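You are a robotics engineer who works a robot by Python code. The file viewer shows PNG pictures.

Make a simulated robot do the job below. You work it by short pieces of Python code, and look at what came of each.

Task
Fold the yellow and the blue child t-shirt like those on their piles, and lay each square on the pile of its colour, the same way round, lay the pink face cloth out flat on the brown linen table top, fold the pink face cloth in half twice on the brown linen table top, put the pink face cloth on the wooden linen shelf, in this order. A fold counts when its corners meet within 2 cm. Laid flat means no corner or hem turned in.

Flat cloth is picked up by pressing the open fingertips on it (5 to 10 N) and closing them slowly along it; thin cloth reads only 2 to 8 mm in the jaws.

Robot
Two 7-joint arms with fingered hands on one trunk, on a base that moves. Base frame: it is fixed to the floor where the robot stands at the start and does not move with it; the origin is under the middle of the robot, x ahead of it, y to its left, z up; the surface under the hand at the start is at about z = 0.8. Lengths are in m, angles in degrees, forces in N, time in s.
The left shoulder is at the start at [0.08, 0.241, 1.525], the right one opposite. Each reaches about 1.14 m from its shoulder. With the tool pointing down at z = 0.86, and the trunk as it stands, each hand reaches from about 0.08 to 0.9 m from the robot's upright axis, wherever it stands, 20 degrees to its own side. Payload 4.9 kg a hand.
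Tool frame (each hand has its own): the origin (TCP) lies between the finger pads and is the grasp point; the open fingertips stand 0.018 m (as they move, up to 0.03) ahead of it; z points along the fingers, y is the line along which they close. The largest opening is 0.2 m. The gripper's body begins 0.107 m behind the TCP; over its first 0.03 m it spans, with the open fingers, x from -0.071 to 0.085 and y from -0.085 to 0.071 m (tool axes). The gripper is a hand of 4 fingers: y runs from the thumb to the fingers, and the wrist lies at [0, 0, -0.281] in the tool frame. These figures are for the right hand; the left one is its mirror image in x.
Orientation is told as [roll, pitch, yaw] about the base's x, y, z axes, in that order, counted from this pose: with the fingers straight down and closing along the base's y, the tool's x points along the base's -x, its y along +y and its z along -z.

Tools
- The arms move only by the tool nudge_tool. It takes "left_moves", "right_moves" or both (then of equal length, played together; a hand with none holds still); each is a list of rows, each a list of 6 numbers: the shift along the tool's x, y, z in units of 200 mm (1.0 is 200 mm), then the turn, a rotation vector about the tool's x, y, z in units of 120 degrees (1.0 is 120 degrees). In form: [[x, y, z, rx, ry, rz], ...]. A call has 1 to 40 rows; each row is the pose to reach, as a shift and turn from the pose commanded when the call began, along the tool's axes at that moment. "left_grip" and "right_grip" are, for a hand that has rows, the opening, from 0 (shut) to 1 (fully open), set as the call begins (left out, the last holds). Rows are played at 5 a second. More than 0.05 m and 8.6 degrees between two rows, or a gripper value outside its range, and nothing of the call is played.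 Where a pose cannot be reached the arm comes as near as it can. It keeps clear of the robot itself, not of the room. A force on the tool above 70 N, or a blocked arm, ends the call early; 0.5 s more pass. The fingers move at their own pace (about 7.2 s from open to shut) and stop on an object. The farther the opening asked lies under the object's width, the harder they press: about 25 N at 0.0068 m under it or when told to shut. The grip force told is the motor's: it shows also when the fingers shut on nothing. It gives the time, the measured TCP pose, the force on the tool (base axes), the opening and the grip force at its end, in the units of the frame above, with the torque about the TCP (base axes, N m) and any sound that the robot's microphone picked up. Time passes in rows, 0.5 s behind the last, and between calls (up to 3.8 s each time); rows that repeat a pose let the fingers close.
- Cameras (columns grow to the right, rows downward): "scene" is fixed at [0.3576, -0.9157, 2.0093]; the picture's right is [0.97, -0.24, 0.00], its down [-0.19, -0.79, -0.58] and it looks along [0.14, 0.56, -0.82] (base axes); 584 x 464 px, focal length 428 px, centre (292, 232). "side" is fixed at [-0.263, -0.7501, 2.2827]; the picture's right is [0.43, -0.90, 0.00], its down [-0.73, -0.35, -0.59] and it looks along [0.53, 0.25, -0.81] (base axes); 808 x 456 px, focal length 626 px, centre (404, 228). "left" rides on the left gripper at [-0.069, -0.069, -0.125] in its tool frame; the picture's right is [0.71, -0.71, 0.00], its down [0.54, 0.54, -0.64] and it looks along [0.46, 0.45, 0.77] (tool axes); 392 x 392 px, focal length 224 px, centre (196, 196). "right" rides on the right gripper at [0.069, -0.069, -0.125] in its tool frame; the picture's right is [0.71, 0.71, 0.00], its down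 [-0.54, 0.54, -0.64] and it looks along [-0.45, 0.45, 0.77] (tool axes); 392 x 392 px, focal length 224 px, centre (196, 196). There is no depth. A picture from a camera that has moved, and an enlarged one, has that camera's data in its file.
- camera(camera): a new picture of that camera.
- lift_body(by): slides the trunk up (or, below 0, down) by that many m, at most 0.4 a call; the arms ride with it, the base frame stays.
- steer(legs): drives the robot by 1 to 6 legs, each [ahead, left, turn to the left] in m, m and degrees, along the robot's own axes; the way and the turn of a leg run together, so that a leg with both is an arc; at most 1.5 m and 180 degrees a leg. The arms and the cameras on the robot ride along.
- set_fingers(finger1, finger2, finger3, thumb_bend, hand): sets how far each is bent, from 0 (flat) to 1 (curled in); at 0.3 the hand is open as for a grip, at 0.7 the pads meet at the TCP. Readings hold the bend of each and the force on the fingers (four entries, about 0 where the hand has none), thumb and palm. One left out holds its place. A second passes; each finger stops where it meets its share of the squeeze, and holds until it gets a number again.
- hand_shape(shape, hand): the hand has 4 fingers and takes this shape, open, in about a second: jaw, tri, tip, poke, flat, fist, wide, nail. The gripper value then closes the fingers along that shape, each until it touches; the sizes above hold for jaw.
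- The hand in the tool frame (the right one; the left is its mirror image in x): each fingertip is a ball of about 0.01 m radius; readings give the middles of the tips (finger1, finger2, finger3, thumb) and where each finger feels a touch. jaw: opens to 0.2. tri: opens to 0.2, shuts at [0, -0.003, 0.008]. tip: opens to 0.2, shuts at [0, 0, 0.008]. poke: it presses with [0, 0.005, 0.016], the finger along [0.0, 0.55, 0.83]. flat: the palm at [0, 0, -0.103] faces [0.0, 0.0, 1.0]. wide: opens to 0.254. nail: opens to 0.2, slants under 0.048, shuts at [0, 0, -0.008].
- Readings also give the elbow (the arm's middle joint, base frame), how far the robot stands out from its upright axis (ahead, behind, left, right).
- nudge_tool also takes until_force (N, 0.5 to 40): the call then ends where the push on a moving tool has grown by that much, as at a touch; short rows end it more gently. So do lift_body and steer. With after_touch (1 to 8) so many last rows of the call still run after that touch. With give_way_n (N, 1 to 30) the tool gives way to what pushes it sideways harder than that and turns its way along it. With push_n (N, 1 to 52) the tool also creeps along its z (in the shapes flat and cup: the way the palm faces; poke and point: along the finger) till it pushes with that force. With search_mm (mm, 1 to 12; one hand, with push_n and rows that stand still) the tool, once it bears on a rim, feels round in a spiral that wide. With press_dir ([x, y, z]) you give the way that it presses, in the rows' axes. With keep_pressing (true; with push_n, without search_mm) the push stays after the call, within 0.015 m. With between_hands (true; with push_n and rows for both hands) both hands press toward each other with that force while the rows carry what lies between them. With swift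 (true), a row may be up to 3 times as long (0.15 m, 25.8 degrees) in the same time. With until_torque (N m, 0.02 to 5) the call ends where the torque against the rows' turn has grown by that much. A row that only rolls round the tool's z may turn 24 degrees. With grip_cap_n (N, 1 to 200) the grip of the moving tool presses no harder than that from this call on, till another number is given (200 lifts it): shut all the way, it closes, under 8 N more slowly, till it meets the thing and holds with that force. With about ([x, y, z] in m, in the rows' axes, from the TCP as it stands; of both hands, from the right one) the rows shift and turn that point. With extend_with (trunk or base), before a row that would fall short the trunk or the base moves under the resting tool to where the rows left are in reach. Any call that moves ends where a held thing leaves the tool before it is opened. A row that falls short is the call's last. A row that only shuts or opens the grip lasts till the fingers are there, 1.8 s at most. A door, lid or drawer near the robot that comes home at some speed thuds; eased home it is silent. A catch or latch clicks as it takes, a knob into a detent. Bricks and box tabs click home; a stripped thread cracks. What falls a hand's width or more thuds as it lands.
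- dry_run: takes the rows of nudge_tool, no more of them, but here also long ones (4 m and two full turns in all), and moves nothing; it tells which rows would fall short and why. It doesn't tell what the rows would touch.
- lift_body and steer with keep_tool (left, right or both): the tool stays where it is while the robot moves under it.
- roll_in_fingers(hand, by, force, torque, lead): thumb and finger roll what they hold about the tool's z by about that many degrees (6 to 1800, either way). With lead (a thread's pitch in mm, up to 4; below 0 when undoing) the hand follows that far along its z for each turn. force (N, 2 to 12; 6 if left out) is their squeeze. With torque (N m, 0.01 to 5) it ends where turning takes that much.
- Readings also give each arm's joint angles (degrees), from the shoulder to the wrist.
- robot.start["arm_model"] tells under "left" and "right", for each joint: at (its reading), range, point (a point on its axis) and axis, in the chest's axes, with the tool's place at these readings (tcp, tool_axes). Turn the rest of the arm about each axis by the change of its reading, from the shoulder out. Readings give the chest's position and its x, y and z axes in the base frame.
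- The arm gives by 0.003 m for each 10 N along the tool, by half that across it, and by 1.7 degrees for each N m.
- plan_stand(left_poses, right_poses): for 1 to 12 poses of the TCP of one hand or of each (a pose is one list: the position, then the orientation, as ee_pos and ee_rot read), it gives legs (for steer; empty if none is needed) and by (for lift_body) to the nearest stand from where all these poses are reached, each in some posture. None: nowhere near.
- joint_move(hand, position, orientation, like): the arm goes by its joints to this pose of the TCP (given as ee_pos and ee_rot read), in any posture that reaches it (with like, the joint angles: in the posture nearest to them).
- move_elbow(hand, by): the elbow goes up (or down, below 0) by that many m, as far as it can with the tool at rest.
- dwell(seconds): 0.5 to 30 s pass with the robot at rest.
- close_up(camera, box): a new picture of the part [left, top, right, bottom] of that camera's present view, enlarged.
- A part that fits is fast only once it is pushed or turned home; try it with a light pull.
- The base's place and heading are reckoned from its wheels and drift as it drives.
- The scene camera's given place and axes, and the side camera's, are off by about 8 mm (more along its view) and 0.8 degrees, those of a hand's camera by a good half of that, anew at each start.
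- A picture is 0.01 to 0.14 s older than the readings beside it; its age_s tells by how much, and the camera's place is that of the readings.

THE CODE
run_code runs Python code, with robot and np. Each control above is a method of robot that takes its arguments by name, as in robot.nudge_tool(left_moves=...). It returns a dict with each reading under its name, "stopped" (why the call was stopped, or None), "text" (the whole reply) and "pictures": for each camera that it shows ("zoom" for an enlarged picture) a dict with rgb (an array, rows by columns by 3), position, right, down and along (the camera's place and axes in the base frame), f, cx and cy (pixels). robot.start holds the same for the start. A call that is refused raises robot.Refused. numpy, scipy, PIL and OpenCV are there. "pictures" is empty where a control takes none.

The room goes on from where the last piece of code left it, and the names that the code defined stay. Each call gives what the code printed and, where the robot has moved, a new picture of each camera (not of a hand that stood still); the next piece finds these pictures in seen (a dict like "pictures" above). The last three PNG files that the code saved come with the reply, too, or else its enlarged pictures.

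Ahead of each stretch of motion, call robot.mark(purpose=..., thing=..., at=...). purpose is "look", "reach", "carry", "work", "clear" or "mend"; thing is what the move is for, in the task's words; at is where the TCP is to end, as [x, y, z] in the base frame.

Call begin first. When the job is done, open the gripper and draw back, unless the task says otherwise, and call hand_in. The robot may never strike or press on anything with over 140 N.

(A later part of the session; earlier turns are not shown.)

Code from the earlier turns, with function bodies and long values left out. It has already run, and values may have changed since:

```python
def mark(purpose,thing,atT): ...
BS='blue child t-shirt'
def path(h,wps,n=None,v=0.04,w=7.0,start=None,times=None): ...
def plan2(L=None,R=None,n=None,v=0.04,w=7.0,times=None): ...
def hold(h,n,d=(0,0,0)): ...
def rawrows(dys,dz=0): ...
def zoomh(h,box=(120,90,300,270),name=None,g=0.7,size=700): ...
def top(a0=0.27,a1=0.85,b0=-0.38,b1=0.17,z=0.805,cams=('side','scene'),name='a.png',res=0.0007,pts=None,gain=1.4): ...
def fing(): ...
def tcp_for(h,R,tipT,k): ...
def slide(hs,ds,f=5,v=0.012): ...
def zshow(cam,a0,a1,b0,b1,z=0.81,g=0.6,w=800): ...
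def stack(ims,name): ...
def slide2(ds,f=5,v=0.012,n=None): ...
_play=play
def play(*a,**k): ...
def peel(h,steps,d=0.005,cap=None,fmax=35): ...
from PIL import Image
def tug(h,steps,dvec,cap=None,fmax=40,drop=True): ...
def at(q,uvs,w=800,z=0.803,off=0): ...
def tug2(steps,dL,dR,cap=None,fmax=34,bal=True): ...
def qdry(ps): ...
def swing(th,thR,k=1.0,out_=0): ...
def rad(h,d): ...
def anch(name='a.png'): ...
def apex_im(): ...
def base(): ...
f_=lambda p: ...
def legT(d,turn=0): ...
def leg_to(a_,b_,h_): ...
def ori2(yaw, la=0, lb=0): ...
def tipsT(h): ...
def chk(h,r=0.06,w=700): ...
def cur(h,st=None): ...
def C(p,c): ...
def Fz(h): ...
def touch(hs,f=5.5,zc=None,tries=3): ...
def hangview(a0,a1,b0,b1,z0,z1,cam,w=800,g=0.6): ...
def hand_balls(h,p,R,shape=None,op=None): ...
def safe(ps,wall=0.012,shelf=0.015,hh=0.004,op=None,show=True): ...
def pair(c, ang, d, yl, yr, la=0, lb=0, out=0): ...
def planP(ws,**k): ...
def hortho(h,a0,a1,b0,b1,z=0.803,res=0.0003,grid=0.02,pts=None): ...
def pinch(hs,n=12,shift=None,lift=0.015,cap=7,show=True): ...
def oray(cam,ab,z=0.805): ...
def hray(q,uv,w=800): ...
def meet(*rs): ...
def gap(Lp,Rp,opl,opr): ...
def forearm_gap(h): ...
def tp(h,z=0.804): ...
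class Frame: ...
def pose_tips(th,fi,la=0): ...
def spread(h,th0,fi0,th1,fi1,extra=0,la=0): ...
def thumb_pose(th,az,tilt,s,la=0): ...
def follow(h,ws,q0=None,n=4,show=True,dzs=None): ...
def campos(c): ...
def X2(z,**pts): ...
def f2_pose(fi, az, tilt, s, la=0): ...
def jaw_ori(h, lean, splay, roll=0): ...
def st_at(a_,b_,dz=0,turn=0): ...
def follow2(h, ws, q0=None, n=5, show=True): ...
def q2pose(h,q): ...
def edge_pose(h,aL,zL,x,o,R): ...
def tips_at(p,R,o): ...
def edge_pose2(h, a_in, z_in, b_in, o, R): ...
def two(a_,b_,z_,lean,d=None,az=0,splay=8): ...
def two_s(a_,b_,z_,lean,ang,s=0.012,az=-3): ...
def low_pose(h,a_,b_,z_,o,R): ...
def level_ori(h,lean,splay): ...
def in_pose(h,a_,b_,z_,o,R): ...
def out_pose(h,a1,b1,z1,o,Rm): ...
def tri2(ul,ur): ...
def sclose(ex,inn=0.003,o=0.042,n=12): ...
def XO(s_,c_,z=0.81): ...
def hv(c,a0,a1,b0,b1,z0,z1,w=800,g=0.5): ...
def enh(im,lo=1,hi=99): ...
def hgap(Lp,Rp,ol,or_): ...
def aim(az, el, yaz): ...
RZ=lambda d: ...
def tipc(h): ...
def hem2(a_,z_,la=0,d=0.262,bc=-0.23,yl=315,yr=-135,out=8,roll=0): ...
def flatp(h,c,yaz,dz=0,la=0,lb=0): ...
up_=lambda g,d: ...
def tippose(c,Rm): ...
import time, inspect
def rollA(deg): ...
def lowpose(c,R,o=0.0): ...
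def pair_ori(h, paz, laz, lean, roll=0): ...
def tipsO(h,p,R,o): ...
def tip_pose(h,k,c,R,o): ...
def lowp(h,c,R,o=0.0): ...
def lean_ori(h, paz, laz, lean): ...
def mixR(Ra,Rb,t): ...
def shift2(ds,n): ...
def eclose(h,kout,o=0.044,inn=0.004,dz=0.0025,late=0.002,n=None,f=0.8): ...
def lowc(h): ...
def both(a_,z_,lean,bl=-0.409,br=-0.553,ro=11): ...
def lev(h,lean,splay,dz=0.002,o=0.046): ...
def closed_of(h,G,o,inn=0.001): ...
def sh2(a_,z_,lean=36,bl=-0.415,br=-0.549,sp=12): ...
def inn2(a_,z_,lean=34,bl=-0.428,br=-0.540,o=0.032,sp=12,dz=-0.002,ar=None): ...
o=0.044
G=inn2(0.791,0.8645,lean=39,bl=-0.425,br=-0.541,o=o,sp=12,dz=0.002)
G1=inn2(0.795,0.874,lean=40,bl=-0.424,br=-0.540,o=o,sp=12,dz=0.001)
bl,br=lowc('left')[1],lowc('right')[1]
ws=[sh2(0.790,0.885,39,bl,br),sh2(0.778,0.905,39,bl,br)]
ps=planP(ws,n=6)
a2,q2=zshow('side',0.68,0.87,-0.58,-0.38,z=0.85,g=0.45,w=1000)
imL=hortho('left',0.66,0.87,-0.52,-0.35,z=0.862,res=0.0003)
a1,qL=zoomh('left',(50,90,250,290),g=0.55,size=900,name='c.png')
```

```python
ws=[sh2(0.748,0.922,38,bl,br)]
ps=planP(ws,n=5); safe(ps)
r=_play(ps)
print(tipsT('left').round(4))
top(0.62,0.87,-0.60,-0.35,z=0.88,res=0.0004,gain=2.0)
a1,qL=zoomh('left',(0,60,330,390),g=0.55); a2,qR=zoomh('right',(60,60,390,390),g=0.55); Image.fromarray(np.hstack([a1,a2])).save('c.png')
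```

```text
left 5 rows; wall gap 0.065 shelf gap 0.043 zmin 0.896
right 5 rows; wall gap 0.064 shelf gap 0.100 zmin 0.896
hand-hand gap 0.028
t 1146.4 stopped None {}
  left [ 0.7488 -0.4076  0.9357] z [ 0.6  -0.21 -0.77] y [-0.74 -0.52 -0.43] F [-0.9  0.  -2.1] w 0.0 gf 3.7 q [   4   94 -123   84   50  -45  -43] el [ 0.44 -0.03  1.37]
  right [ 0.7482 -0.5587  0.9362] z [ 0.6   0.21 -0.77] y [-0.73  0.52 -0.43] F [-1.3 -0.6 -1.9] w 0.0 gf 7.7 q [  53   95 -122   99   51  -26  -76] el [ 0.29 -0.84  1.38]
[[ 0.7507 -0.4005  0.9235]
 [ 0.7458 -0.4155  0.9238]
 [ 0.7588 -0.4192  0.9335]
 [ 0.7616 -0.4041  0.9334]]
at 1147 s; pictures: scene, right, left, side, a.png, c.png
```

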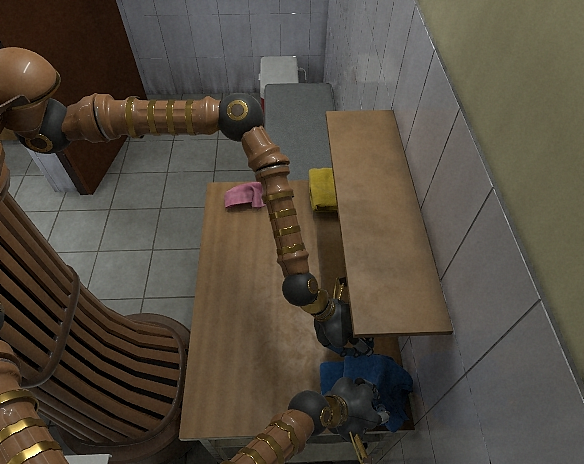

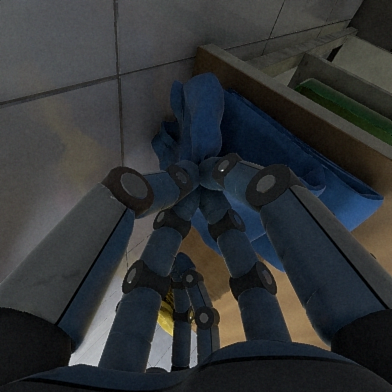

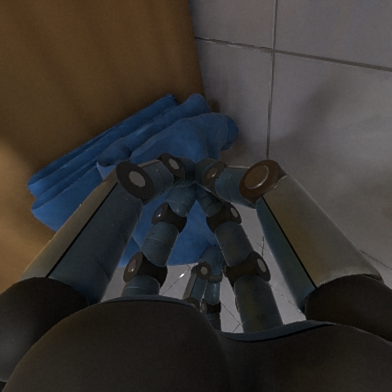

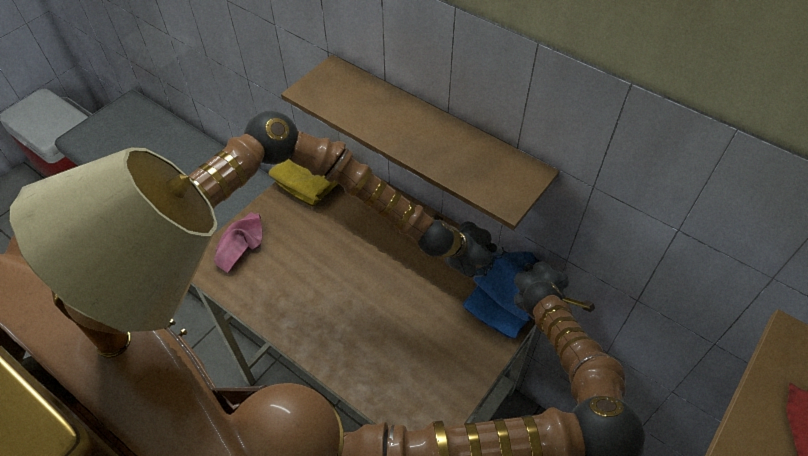

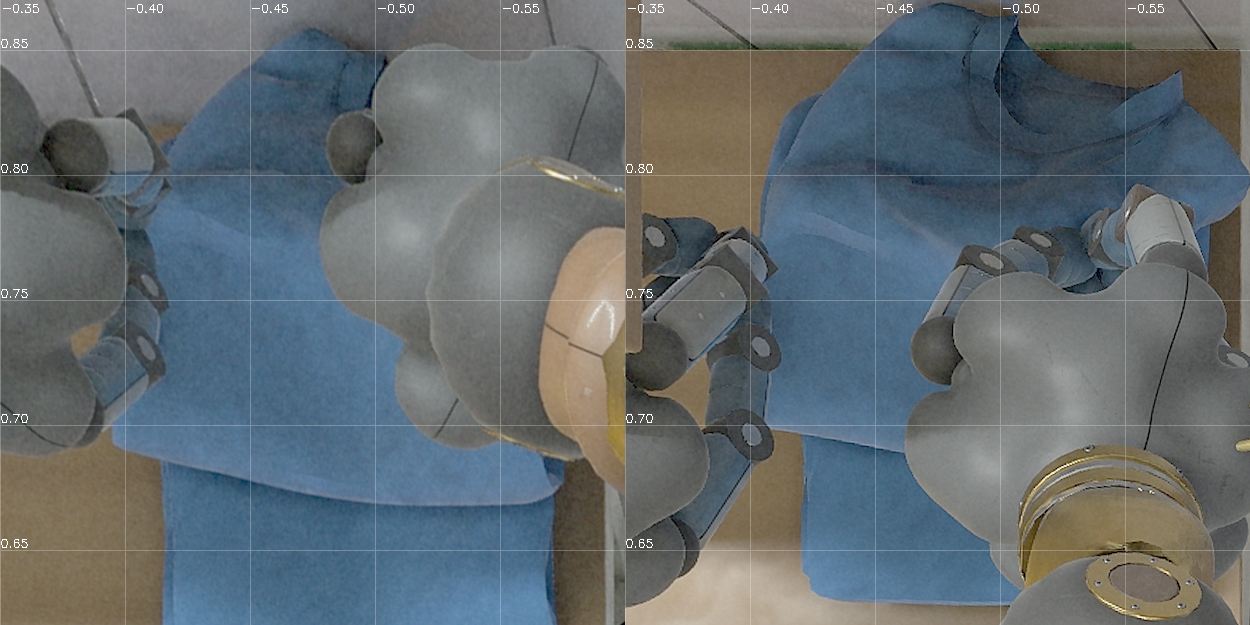

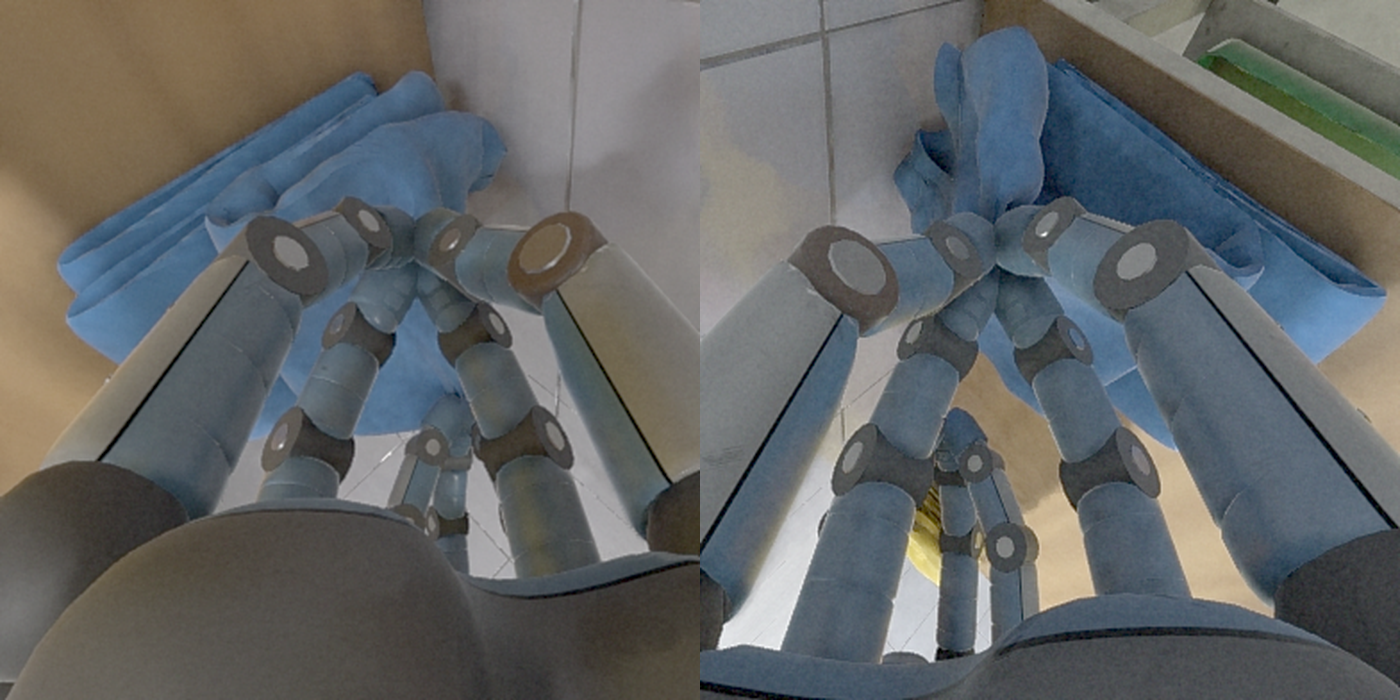

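```python
o=0.055
RLg=lev('left',39,12,dz=0.002,o=o)
GL=tip_pose('left',1,(0.779,-0.441,0.8600),RLg,o); print(tipsO('left',*GL,o).round(3),hgap(GL,cur('right'),o,0),hgap(up_(GL,0.03),cur('right'),o,0))
pl,Rl=cur('left')
ps=plan2(L=[(pl+np.array([0.02,0.005,-0.008]),Rl),(GL[0]+np.array([-0.003,0.004,0.028]),RLg),GL],n=13)
print([round(hgap(w,cur('right'),min(o,0.0056*(k+1)),0),3) for k,w in enumerate(ps['left'])])
safe(ps,op=o,wall=0.008,hh=-0.01)
```

```text
[[ 0.794 -0.39   0.858]
 [ 0.779 -0.441  0.86 ]
 [ 0.818 -0.451  0.894]
 [ 0.833 -0.4    0.892]] 0.03345557895800944 0.03500240079283729
[np.float64(0.03), np.float64(0.033), np.float64(0.034), np.float64(0.036), np.float64(0.037), np.float64(0.038), np.float64(0.038), np.float64(0.037), np.float64(0.037), np.float64(0.036), np.float64(0.036), np.float64(0.035), np.float64(0.033)]
left 13 rows; wall gap 0.023 shelf gap 0.029 zmin 0.848
hand-hand gap 0.023
at 1147 s; pictures: none, as the robot has not moved
```

```python
r=_play(ps,lg=o/0.2)
print(tipsT('left').round(4))
a1,qL=zoomh('left',(60,90,260,290),g=0.55,size=800,name='c.png')
```

```text
t 1149.8 stopped None {}
  left [ 0.8003 -0.4191  0.8821] z [ 0.61 -0.21 -0.76] y [-0.72 -0.54 -0.43] F [-0.1 -0.3  1.3] w 0.0552 gf 0.1 q [  -1   88 -124   68   52  -39  -49] el [ 0.44 -0.07  1.32]
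  right [ 0.7482 -0.5586  0.9361] z [ 0.6   0.21 -0.77] y [-0.74  0.52 -0.43] F [-1.8 -0.5 -1.4] w 0.0 gf 8.1 q [  53   95 -122   99   51  -26  -76] el [ 0.29 -0.84  1.38]
[[ 0.7934 -0.3905  0.8587]
 [ 0.7793 -0.4406  0.8608]
 [ 0.8164 -0.4507  0.8934]
 [ 0.8324 -0.4013  0.8915]]
at 1150 s; pictures: scene, left, side, c.png
```

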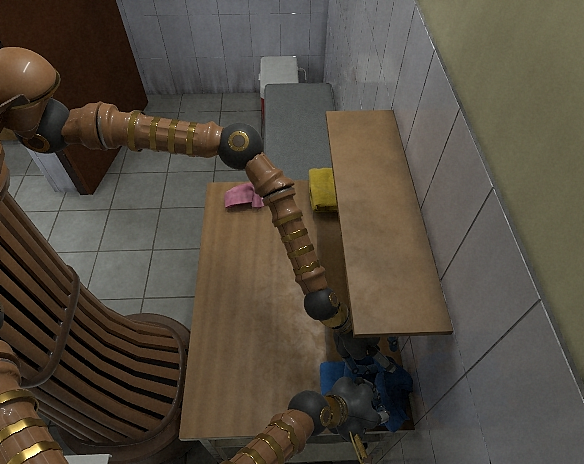

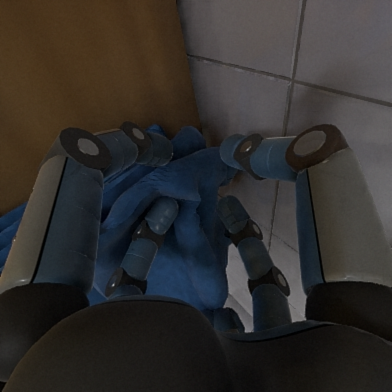

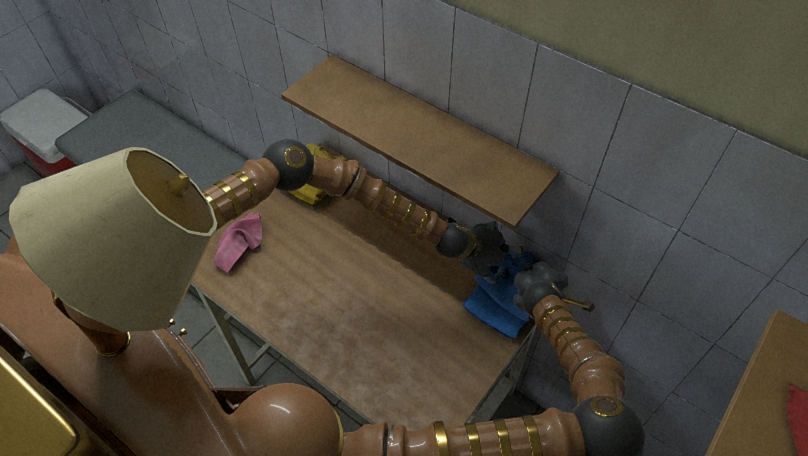

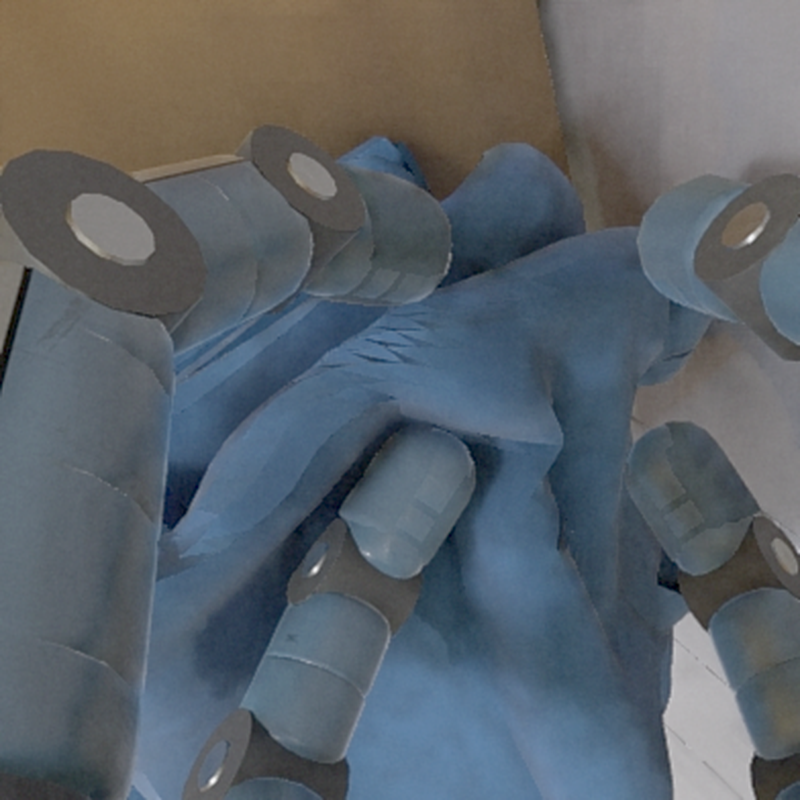

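```python
r=_play({'left':eclose('left',0,o=o,inn=0.002,dz=0.001,late=0.005,f=1.0)},lg=0,grip_cap_n=8)
print(tipsT('left').round(4))
bl=-0.415
ws=[sh2(0.778,0.890,39,bl,br)[0],sh2(0.750,0.915,38,bl,br)[0]]
ps=plan2(L=ws,n=7); safe(ps)
r=_play(ps)
print(tipsT('left').round(4))
top(0.62,0.87,-0.60,-0.35,z=0.88,res=0.0004,gain=2.0)
a1,qL=zoomh('left',(0,60,330,390),g=0.55); a2,qR=zoomh('right',(60,60,390,390),g=0.55); Image.fromarray(np.hstack([a1,a2])).save('c.png')
```

```text
t 1152.8 stopped None {}
  left [ 0.7865 -0.4181  0.8762] z [ 0.61 -0.2  -0.76] y [-0.72 -0.54 -0.43] F [-1.2  0.6 -0.7] w 0.0 gf 8.0 q [   0   88 -125   71   49  -40  -46] el [ 0.44 -0.06  1.32]
  right [ 0.7482 -0.5586  0.936 ] z [ 0.6   0.21 -0.77] y [-0.74  0.52 -0.43] F [-1.7 -0.3 -1.5] w 0.0 gf 7.0 q [  53   95 -122   99   51  -26  -76] el [ 0.29 -0.84  1.38]
[[ 0.7899 -0.4092  0.8612]
 [ 0.7836 -0.4292  0.8639]
 [ 0.7966 -0.4304  0.8703]
 [ 0.7985 -0.4169  0.8702]]
left 7 rows; wall gap 0.053 shelf gap 0.047 zmin 0.858
hand-hand gap 0.021
t 1154.6 stopped None {}
  left [ 0.7499 -0.4142  0.9293] z [ 0.61 -0.21 -0.76] y [-0.73 -0.52 -0.44] F [ 0.  -1.5 -3.3] w 0.0 gf 8.1 q [   3   94 -123   83   48  -45  -43] el [ 0.44 -0.04  1.36]
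  right [ 0.7481 -0.5587  0.9361] z [ 0.6   0.21 -0.77] y [-0.74  0.52 -0.43] F [-2.1 -1.  -0.9] w 0.0 gf 7.8 q [  53   95 -122   99   51  -26  -76] el [ 0.29 -0.84  1.38]
[[ 0.7536 -0.4053  0.9144]
 [ 0.7468 -0.4252  0.9168]
 [ 0.7597 -0.4267  0.9233]
 [ 0.7619 -0.4133  0.9233]]
at 1155 s; pictures: scene, left, side, a.png, c.png
```

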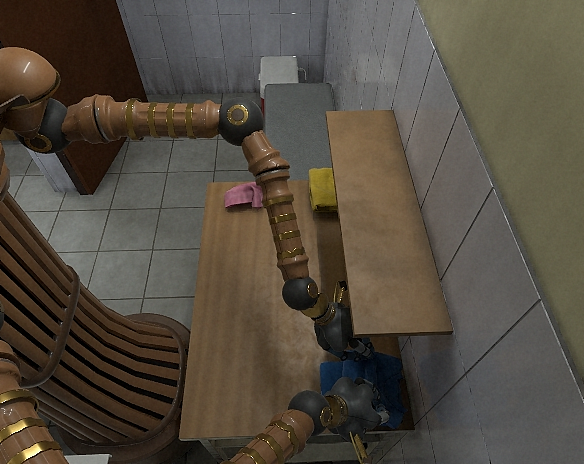

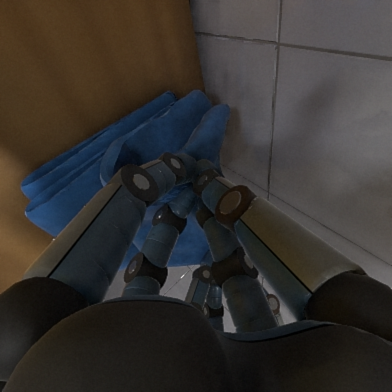

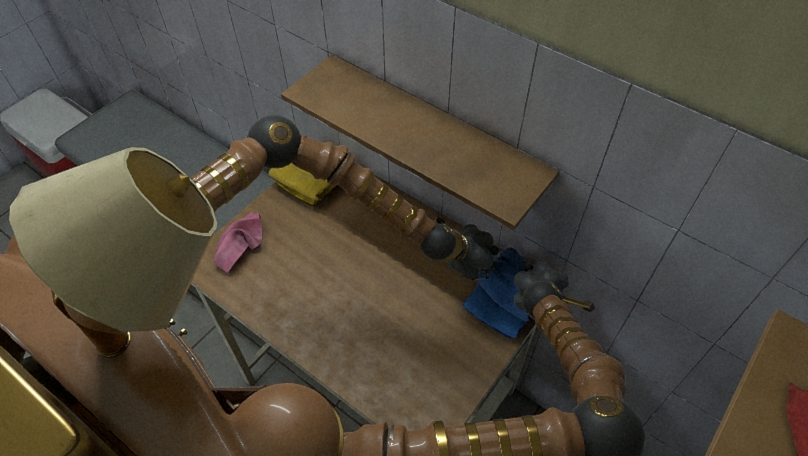

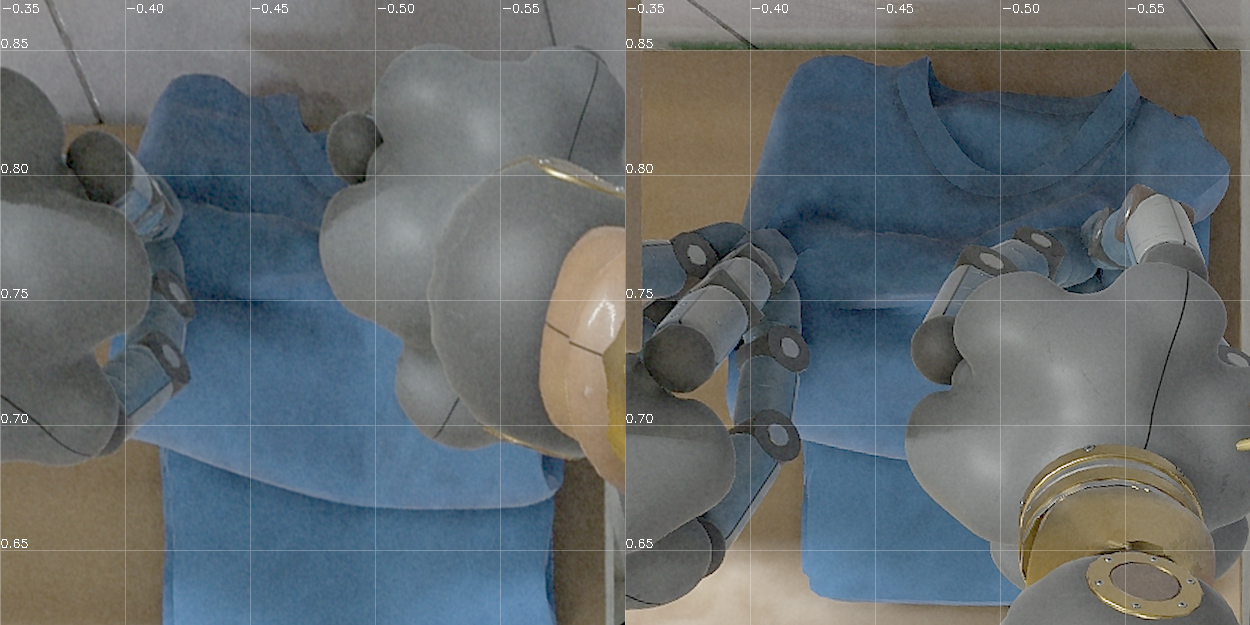

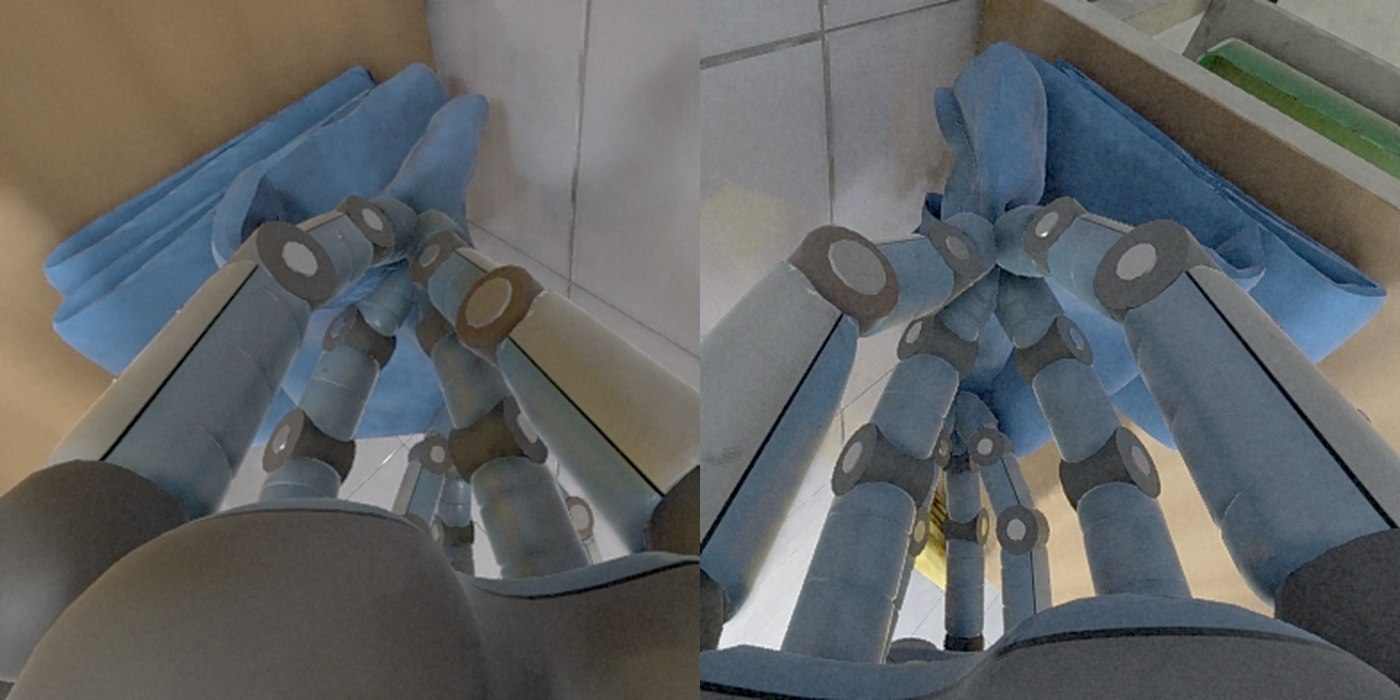

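```python
cL,cR=C(qL,'left'),C(qR,'right')
print('L corner',meet(hray(cL,(483,97),700),oray('scene',(0.846,-0.425),0.88)),'R corner',meet(hray(cR,(300,42),700),oray('scene',(0.803,-0.591),0.88)))
def sh3(al,ar,z_,lean,bl,br): return sh2(al,z_,lean,bl,br)[0],sh2(ar,z_,lean,bl,br)[1]
ws=[sh3(0.725,0.740,0.920,36,-0.414,-0.557),sh3(0.711,0.735,0.905,33,-0.414,-0.555),sh3(0.711,0.735,0.888,31,-0.414,-0.554)]
print([round(hgap(*w,0,0),3) for w in ws])
ps=planP(ws,n=9); safe(ps)
r=_play(ps)
top(0.60,0.87,-0.60,-0.35,z=0.862,res=0.0004,gain=2.0)
a1,qL=zoomh('left',(0,40,330,370),g=0.55); a2,qR=zoomh('right',(60,40,390,370),g=0.55); Image.fromarray(np.hstack([a1,a2])).save('c.png')
```

```text
L corner (array([ 0.8494, -0.4201,  0.8647]), [0.0008, 0.0008]) R corner (array([ 0.8068, -0.5924,  0.8727]), [0.0035, 0.0035])
[np.float64(0.021), np.float64(0.02), np.float64(0.018)]
left 9 rows; wall gap 0.093 shelf gap 0.061 zmin 0.878
right 9 rows; wall gap 0.091 shelf gap 0.099 zmin 0.878
hand-hand gap 0.018
t 1157.4 stopped None {}
  left [ 0.713  -0.4138  0.9018] z [ 0.5  -0.2  -0.84] y [-0.81 -0.45 -0.37] F [-0.5 -0.4 -1.5] w 0.0 gf 8.4 q [   3   94 -125   84   58  -43  -52] el [ 0.44 -0.04  1.37]
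  right [ 0.7372 -0.5542  0.9017] z [ 0.5   0.2  -0.84] y [-0.81  0.46 -0.38] F [-1.4 -0.6 -1.2] w 0.0 gf 7.3 q [  48   97 -127   96   65  -24  -88] el [ 0.31 -0.82  1.39]
at 1157 s; pictures: scene, right, left, side, a.png, c.png
```

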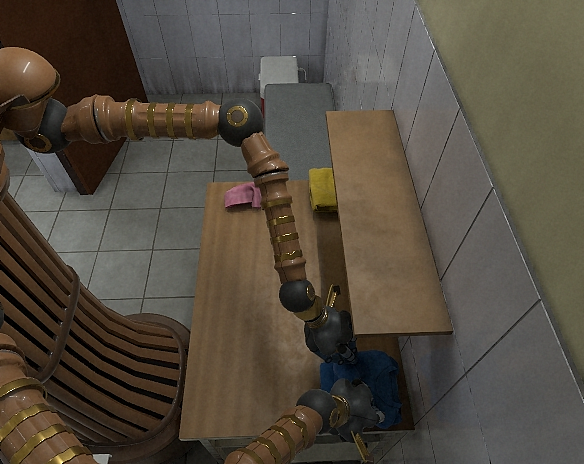

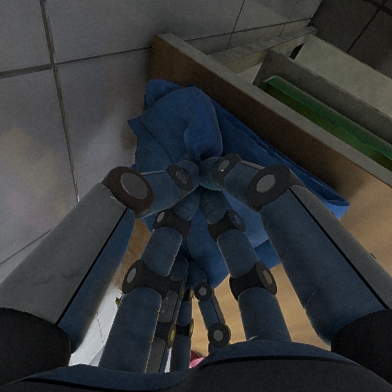

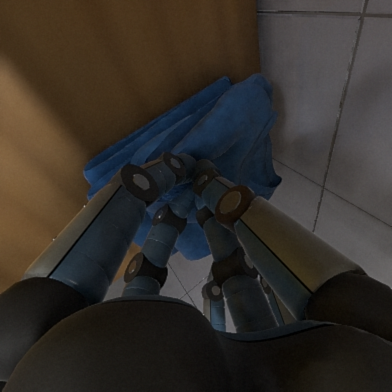

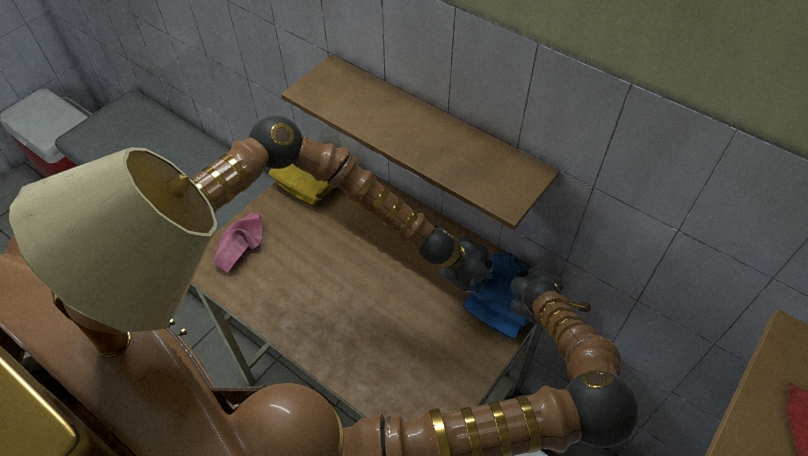

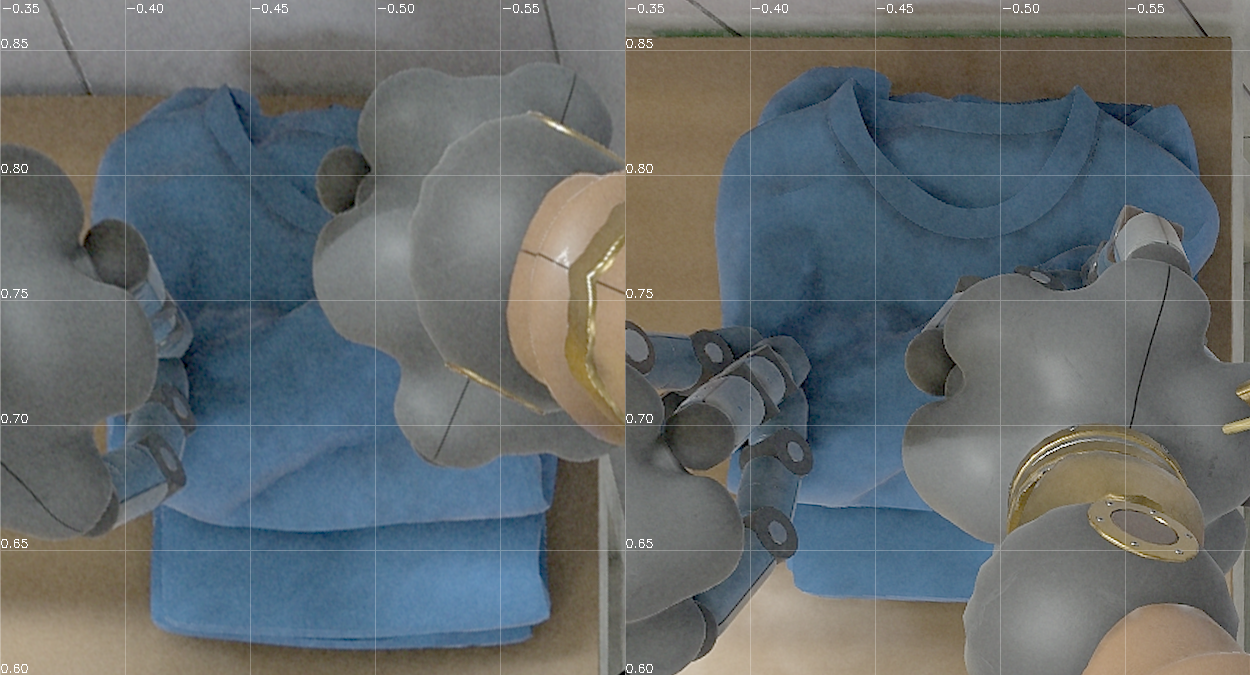

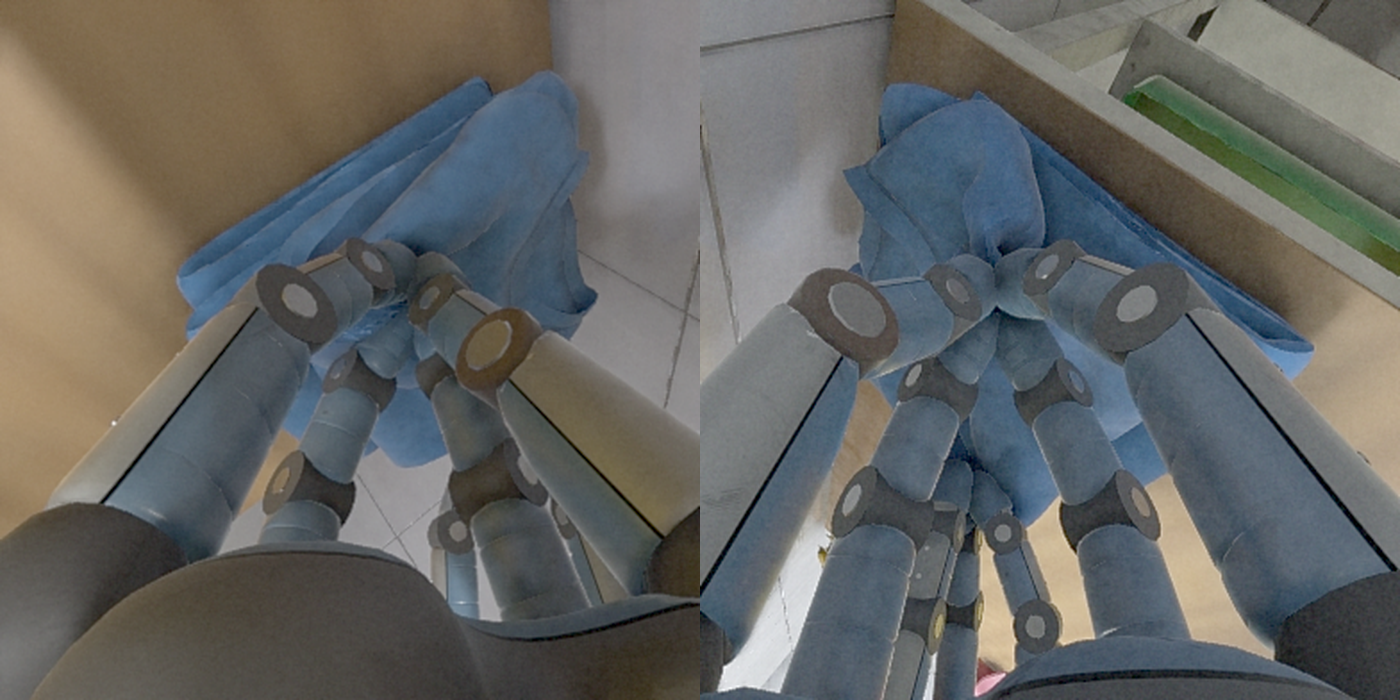

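```python
ws=[sh3(0.708,0.735,0.866,30,-0.414,-0.554)]
ps=planP(ws,n=5); safe(ps)
r=_play(ps)
top(0.60,0.87,-0.60,-0.35,z=0.86,res=0.0004,gain=2.0)
a1,qL=zoomh('left',(30,40,330,340),g=0.55); a2,qR=zoomh('right',(60,40,360,340),g=0.55); Image.fromarray(np.hstack([a1,a2])).save('c.png')
```

```text
left 5 rows; wall gap 0.116 shelf gap 0.068 zmin 0.857
right 5 rows; wall gap 0.090 shelf gap 0.113 zmin 0.857
hand-hand gap 0.018
t 1158.9 stopped None {}
  left [ 0.7094 -0.4145  0.8792] z [ 0.48 -0.21 -0.85] y [-0.82 -0.45 -0.35] F [-1.3 -0.2  1.2] w 0.0 gf 8.1 q [   2   92 -126   82   58  -42  -52] el [ 0.44 -0.04  1.35]
  right [ 0.7362 -0.5537  0.8792] z [ 0.49  0.21 -0.84] y [-0.81  0.45 -0.37] F [-1.1 -0.3  1.4] w 0.0 gf 8.0 q [  49   93 -126   94   66  -25  -92] el [ 0.31 -0.82  1.36]
at 1159 s; pictures: scene, right, left, side, a.png, c.png
```

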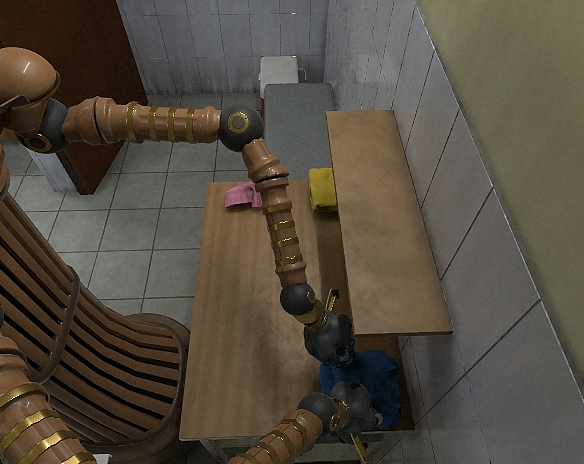

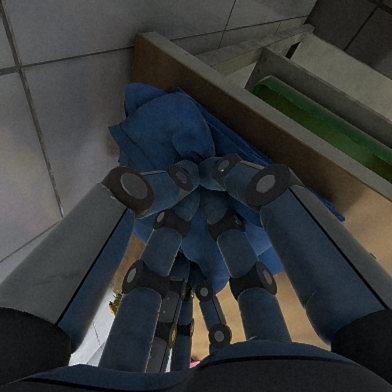

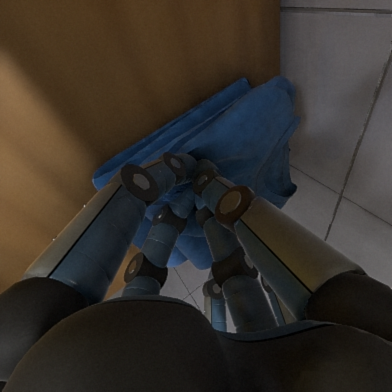

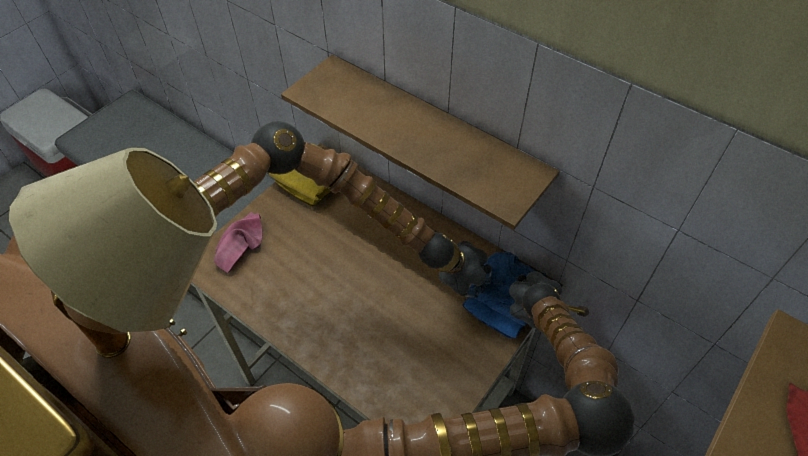

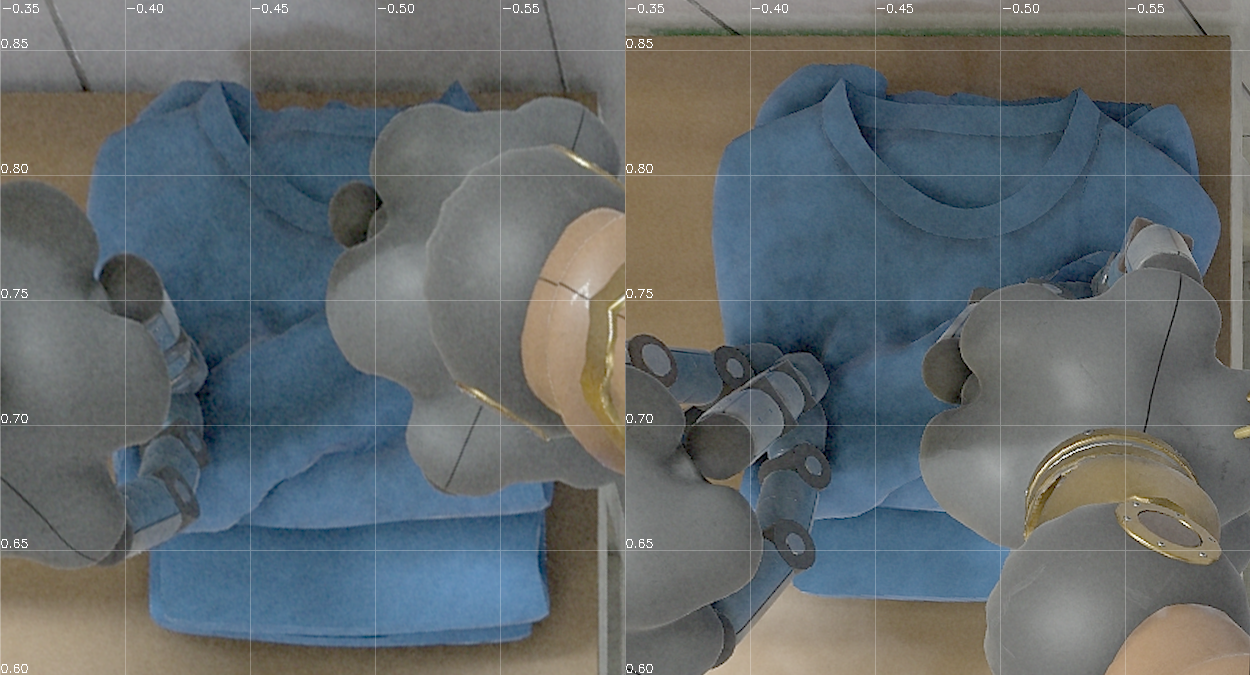

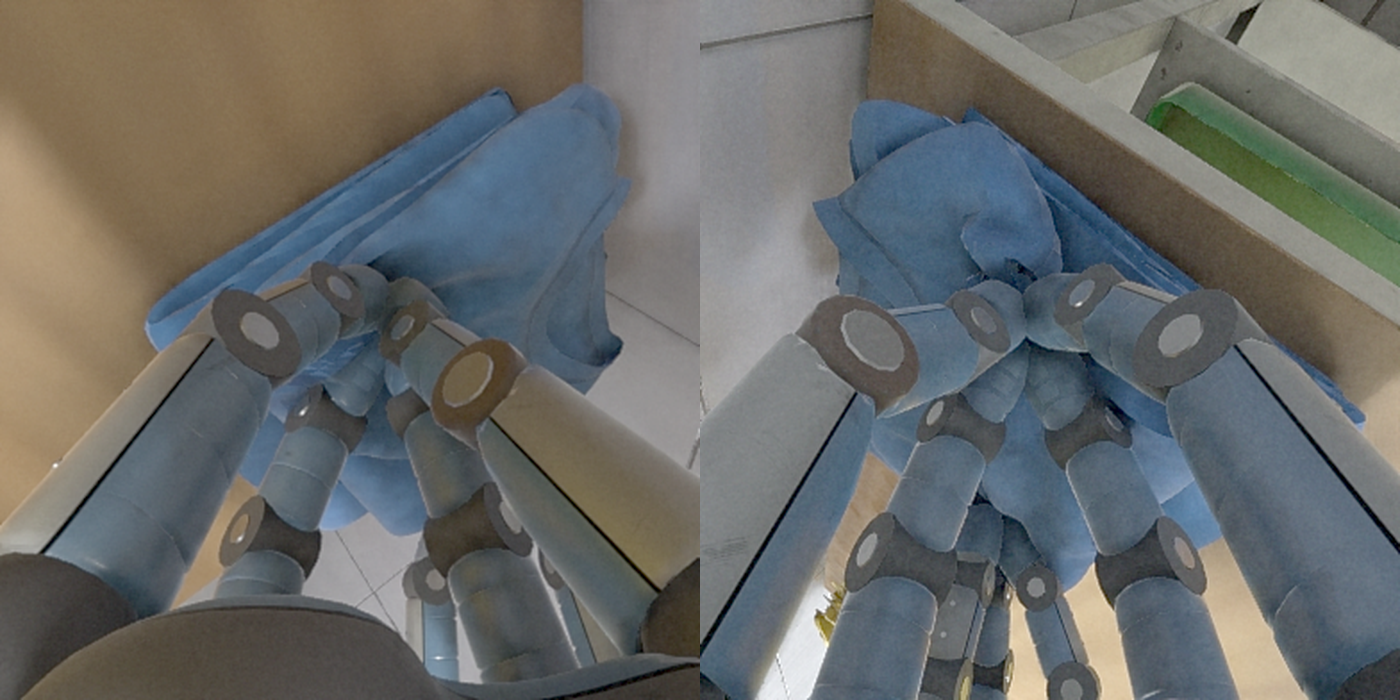

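```python
print(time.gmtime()[3:5])
mark('mend',BS,cur('left')[0]+np.array([-0.025,0.003,-0.008]))
r=_play({h:hold(h,4,(0,0,-0.0075)) for h in('left','right')})
print(lowc('left'),lowc('right'))
```

```text
(17, 18)
t 1160.2 stopped None {}
  left [ 0.7093 -0.4145  0.8734] z [ 0.49 -0.21 -0.85] y [-0.82 -0.45 -0.35] F [-0.8  1.2  4.2] w 0.0 gf 7.5 q [   2   91 -126   81   58  -42  -52] el [ 0.44 -0.05  1.35]
  right [ 0.736  -0.5534  0.8735] z [ 0.5   0.21 -0.84] y [-0.81  0.45 -0.37] F [-2.6 -0.   5.7] w 0.0 gf 7.9 q [  49   93 -126   93   65  -25  -92] el [ 0.31 -0.82  1.36]
[ 0.70767823 -0.41481317  0.86039544] [ 0.73378466 -0.55348864  0.86022793]
at 1160 s; pictures: scene, right, left, side
```

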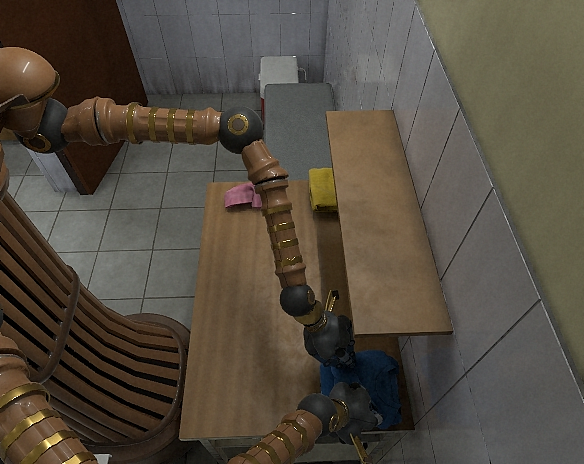

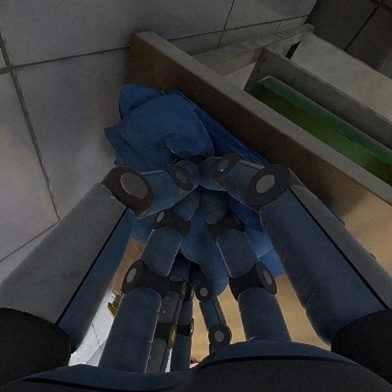

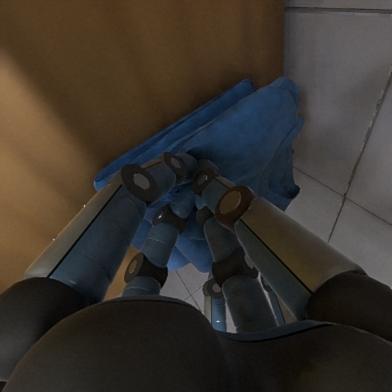

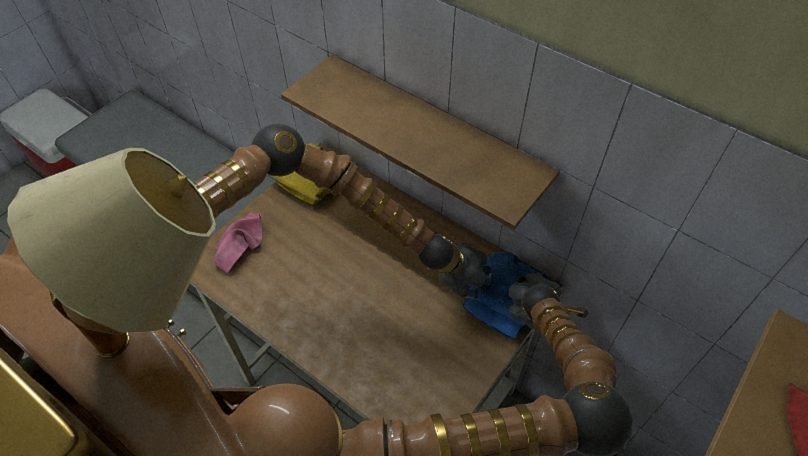

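```python
ps={}
for h,d in (('left',(-0.027,0.002,-0.001)),('right',(-0.024,0.002,-0.001))):
    p,Rm=cur(h); ps[h]=path(h,[(p+np.array(d),Rm)],n=7)
r=_play(ps)
top(0.58,0.87,-0.60,-0.35,z=0.855,res=0.0004,gain=2.0)
```

```text
t 1162.1 stopped None {}
  left [ 0.6837 -0.4132  0.8723] z [ 0.49 -0.21 -0.85] y [-0.82 -0.45 -0.36] F [ 1.9 -0.3  2.9] w 0.0 gf 7.9 q [   3   92 -126   86   54  -44  -46] el [ 0.44 -0.04  1.35]
  right [ 0.7136 -0.5514  0.8727] z [ 0.5   0.21 -0.84] y [-0.81  0.45 -0.37] F [ 0.4 -1.4  2.5] w 0.0 gf 8.2 q [  51   92 -125   97   59  -27  -88] el [ 0.3  -0.84  1.35]
at 1162 s; pictures: scene, right, left, side, a.png
```

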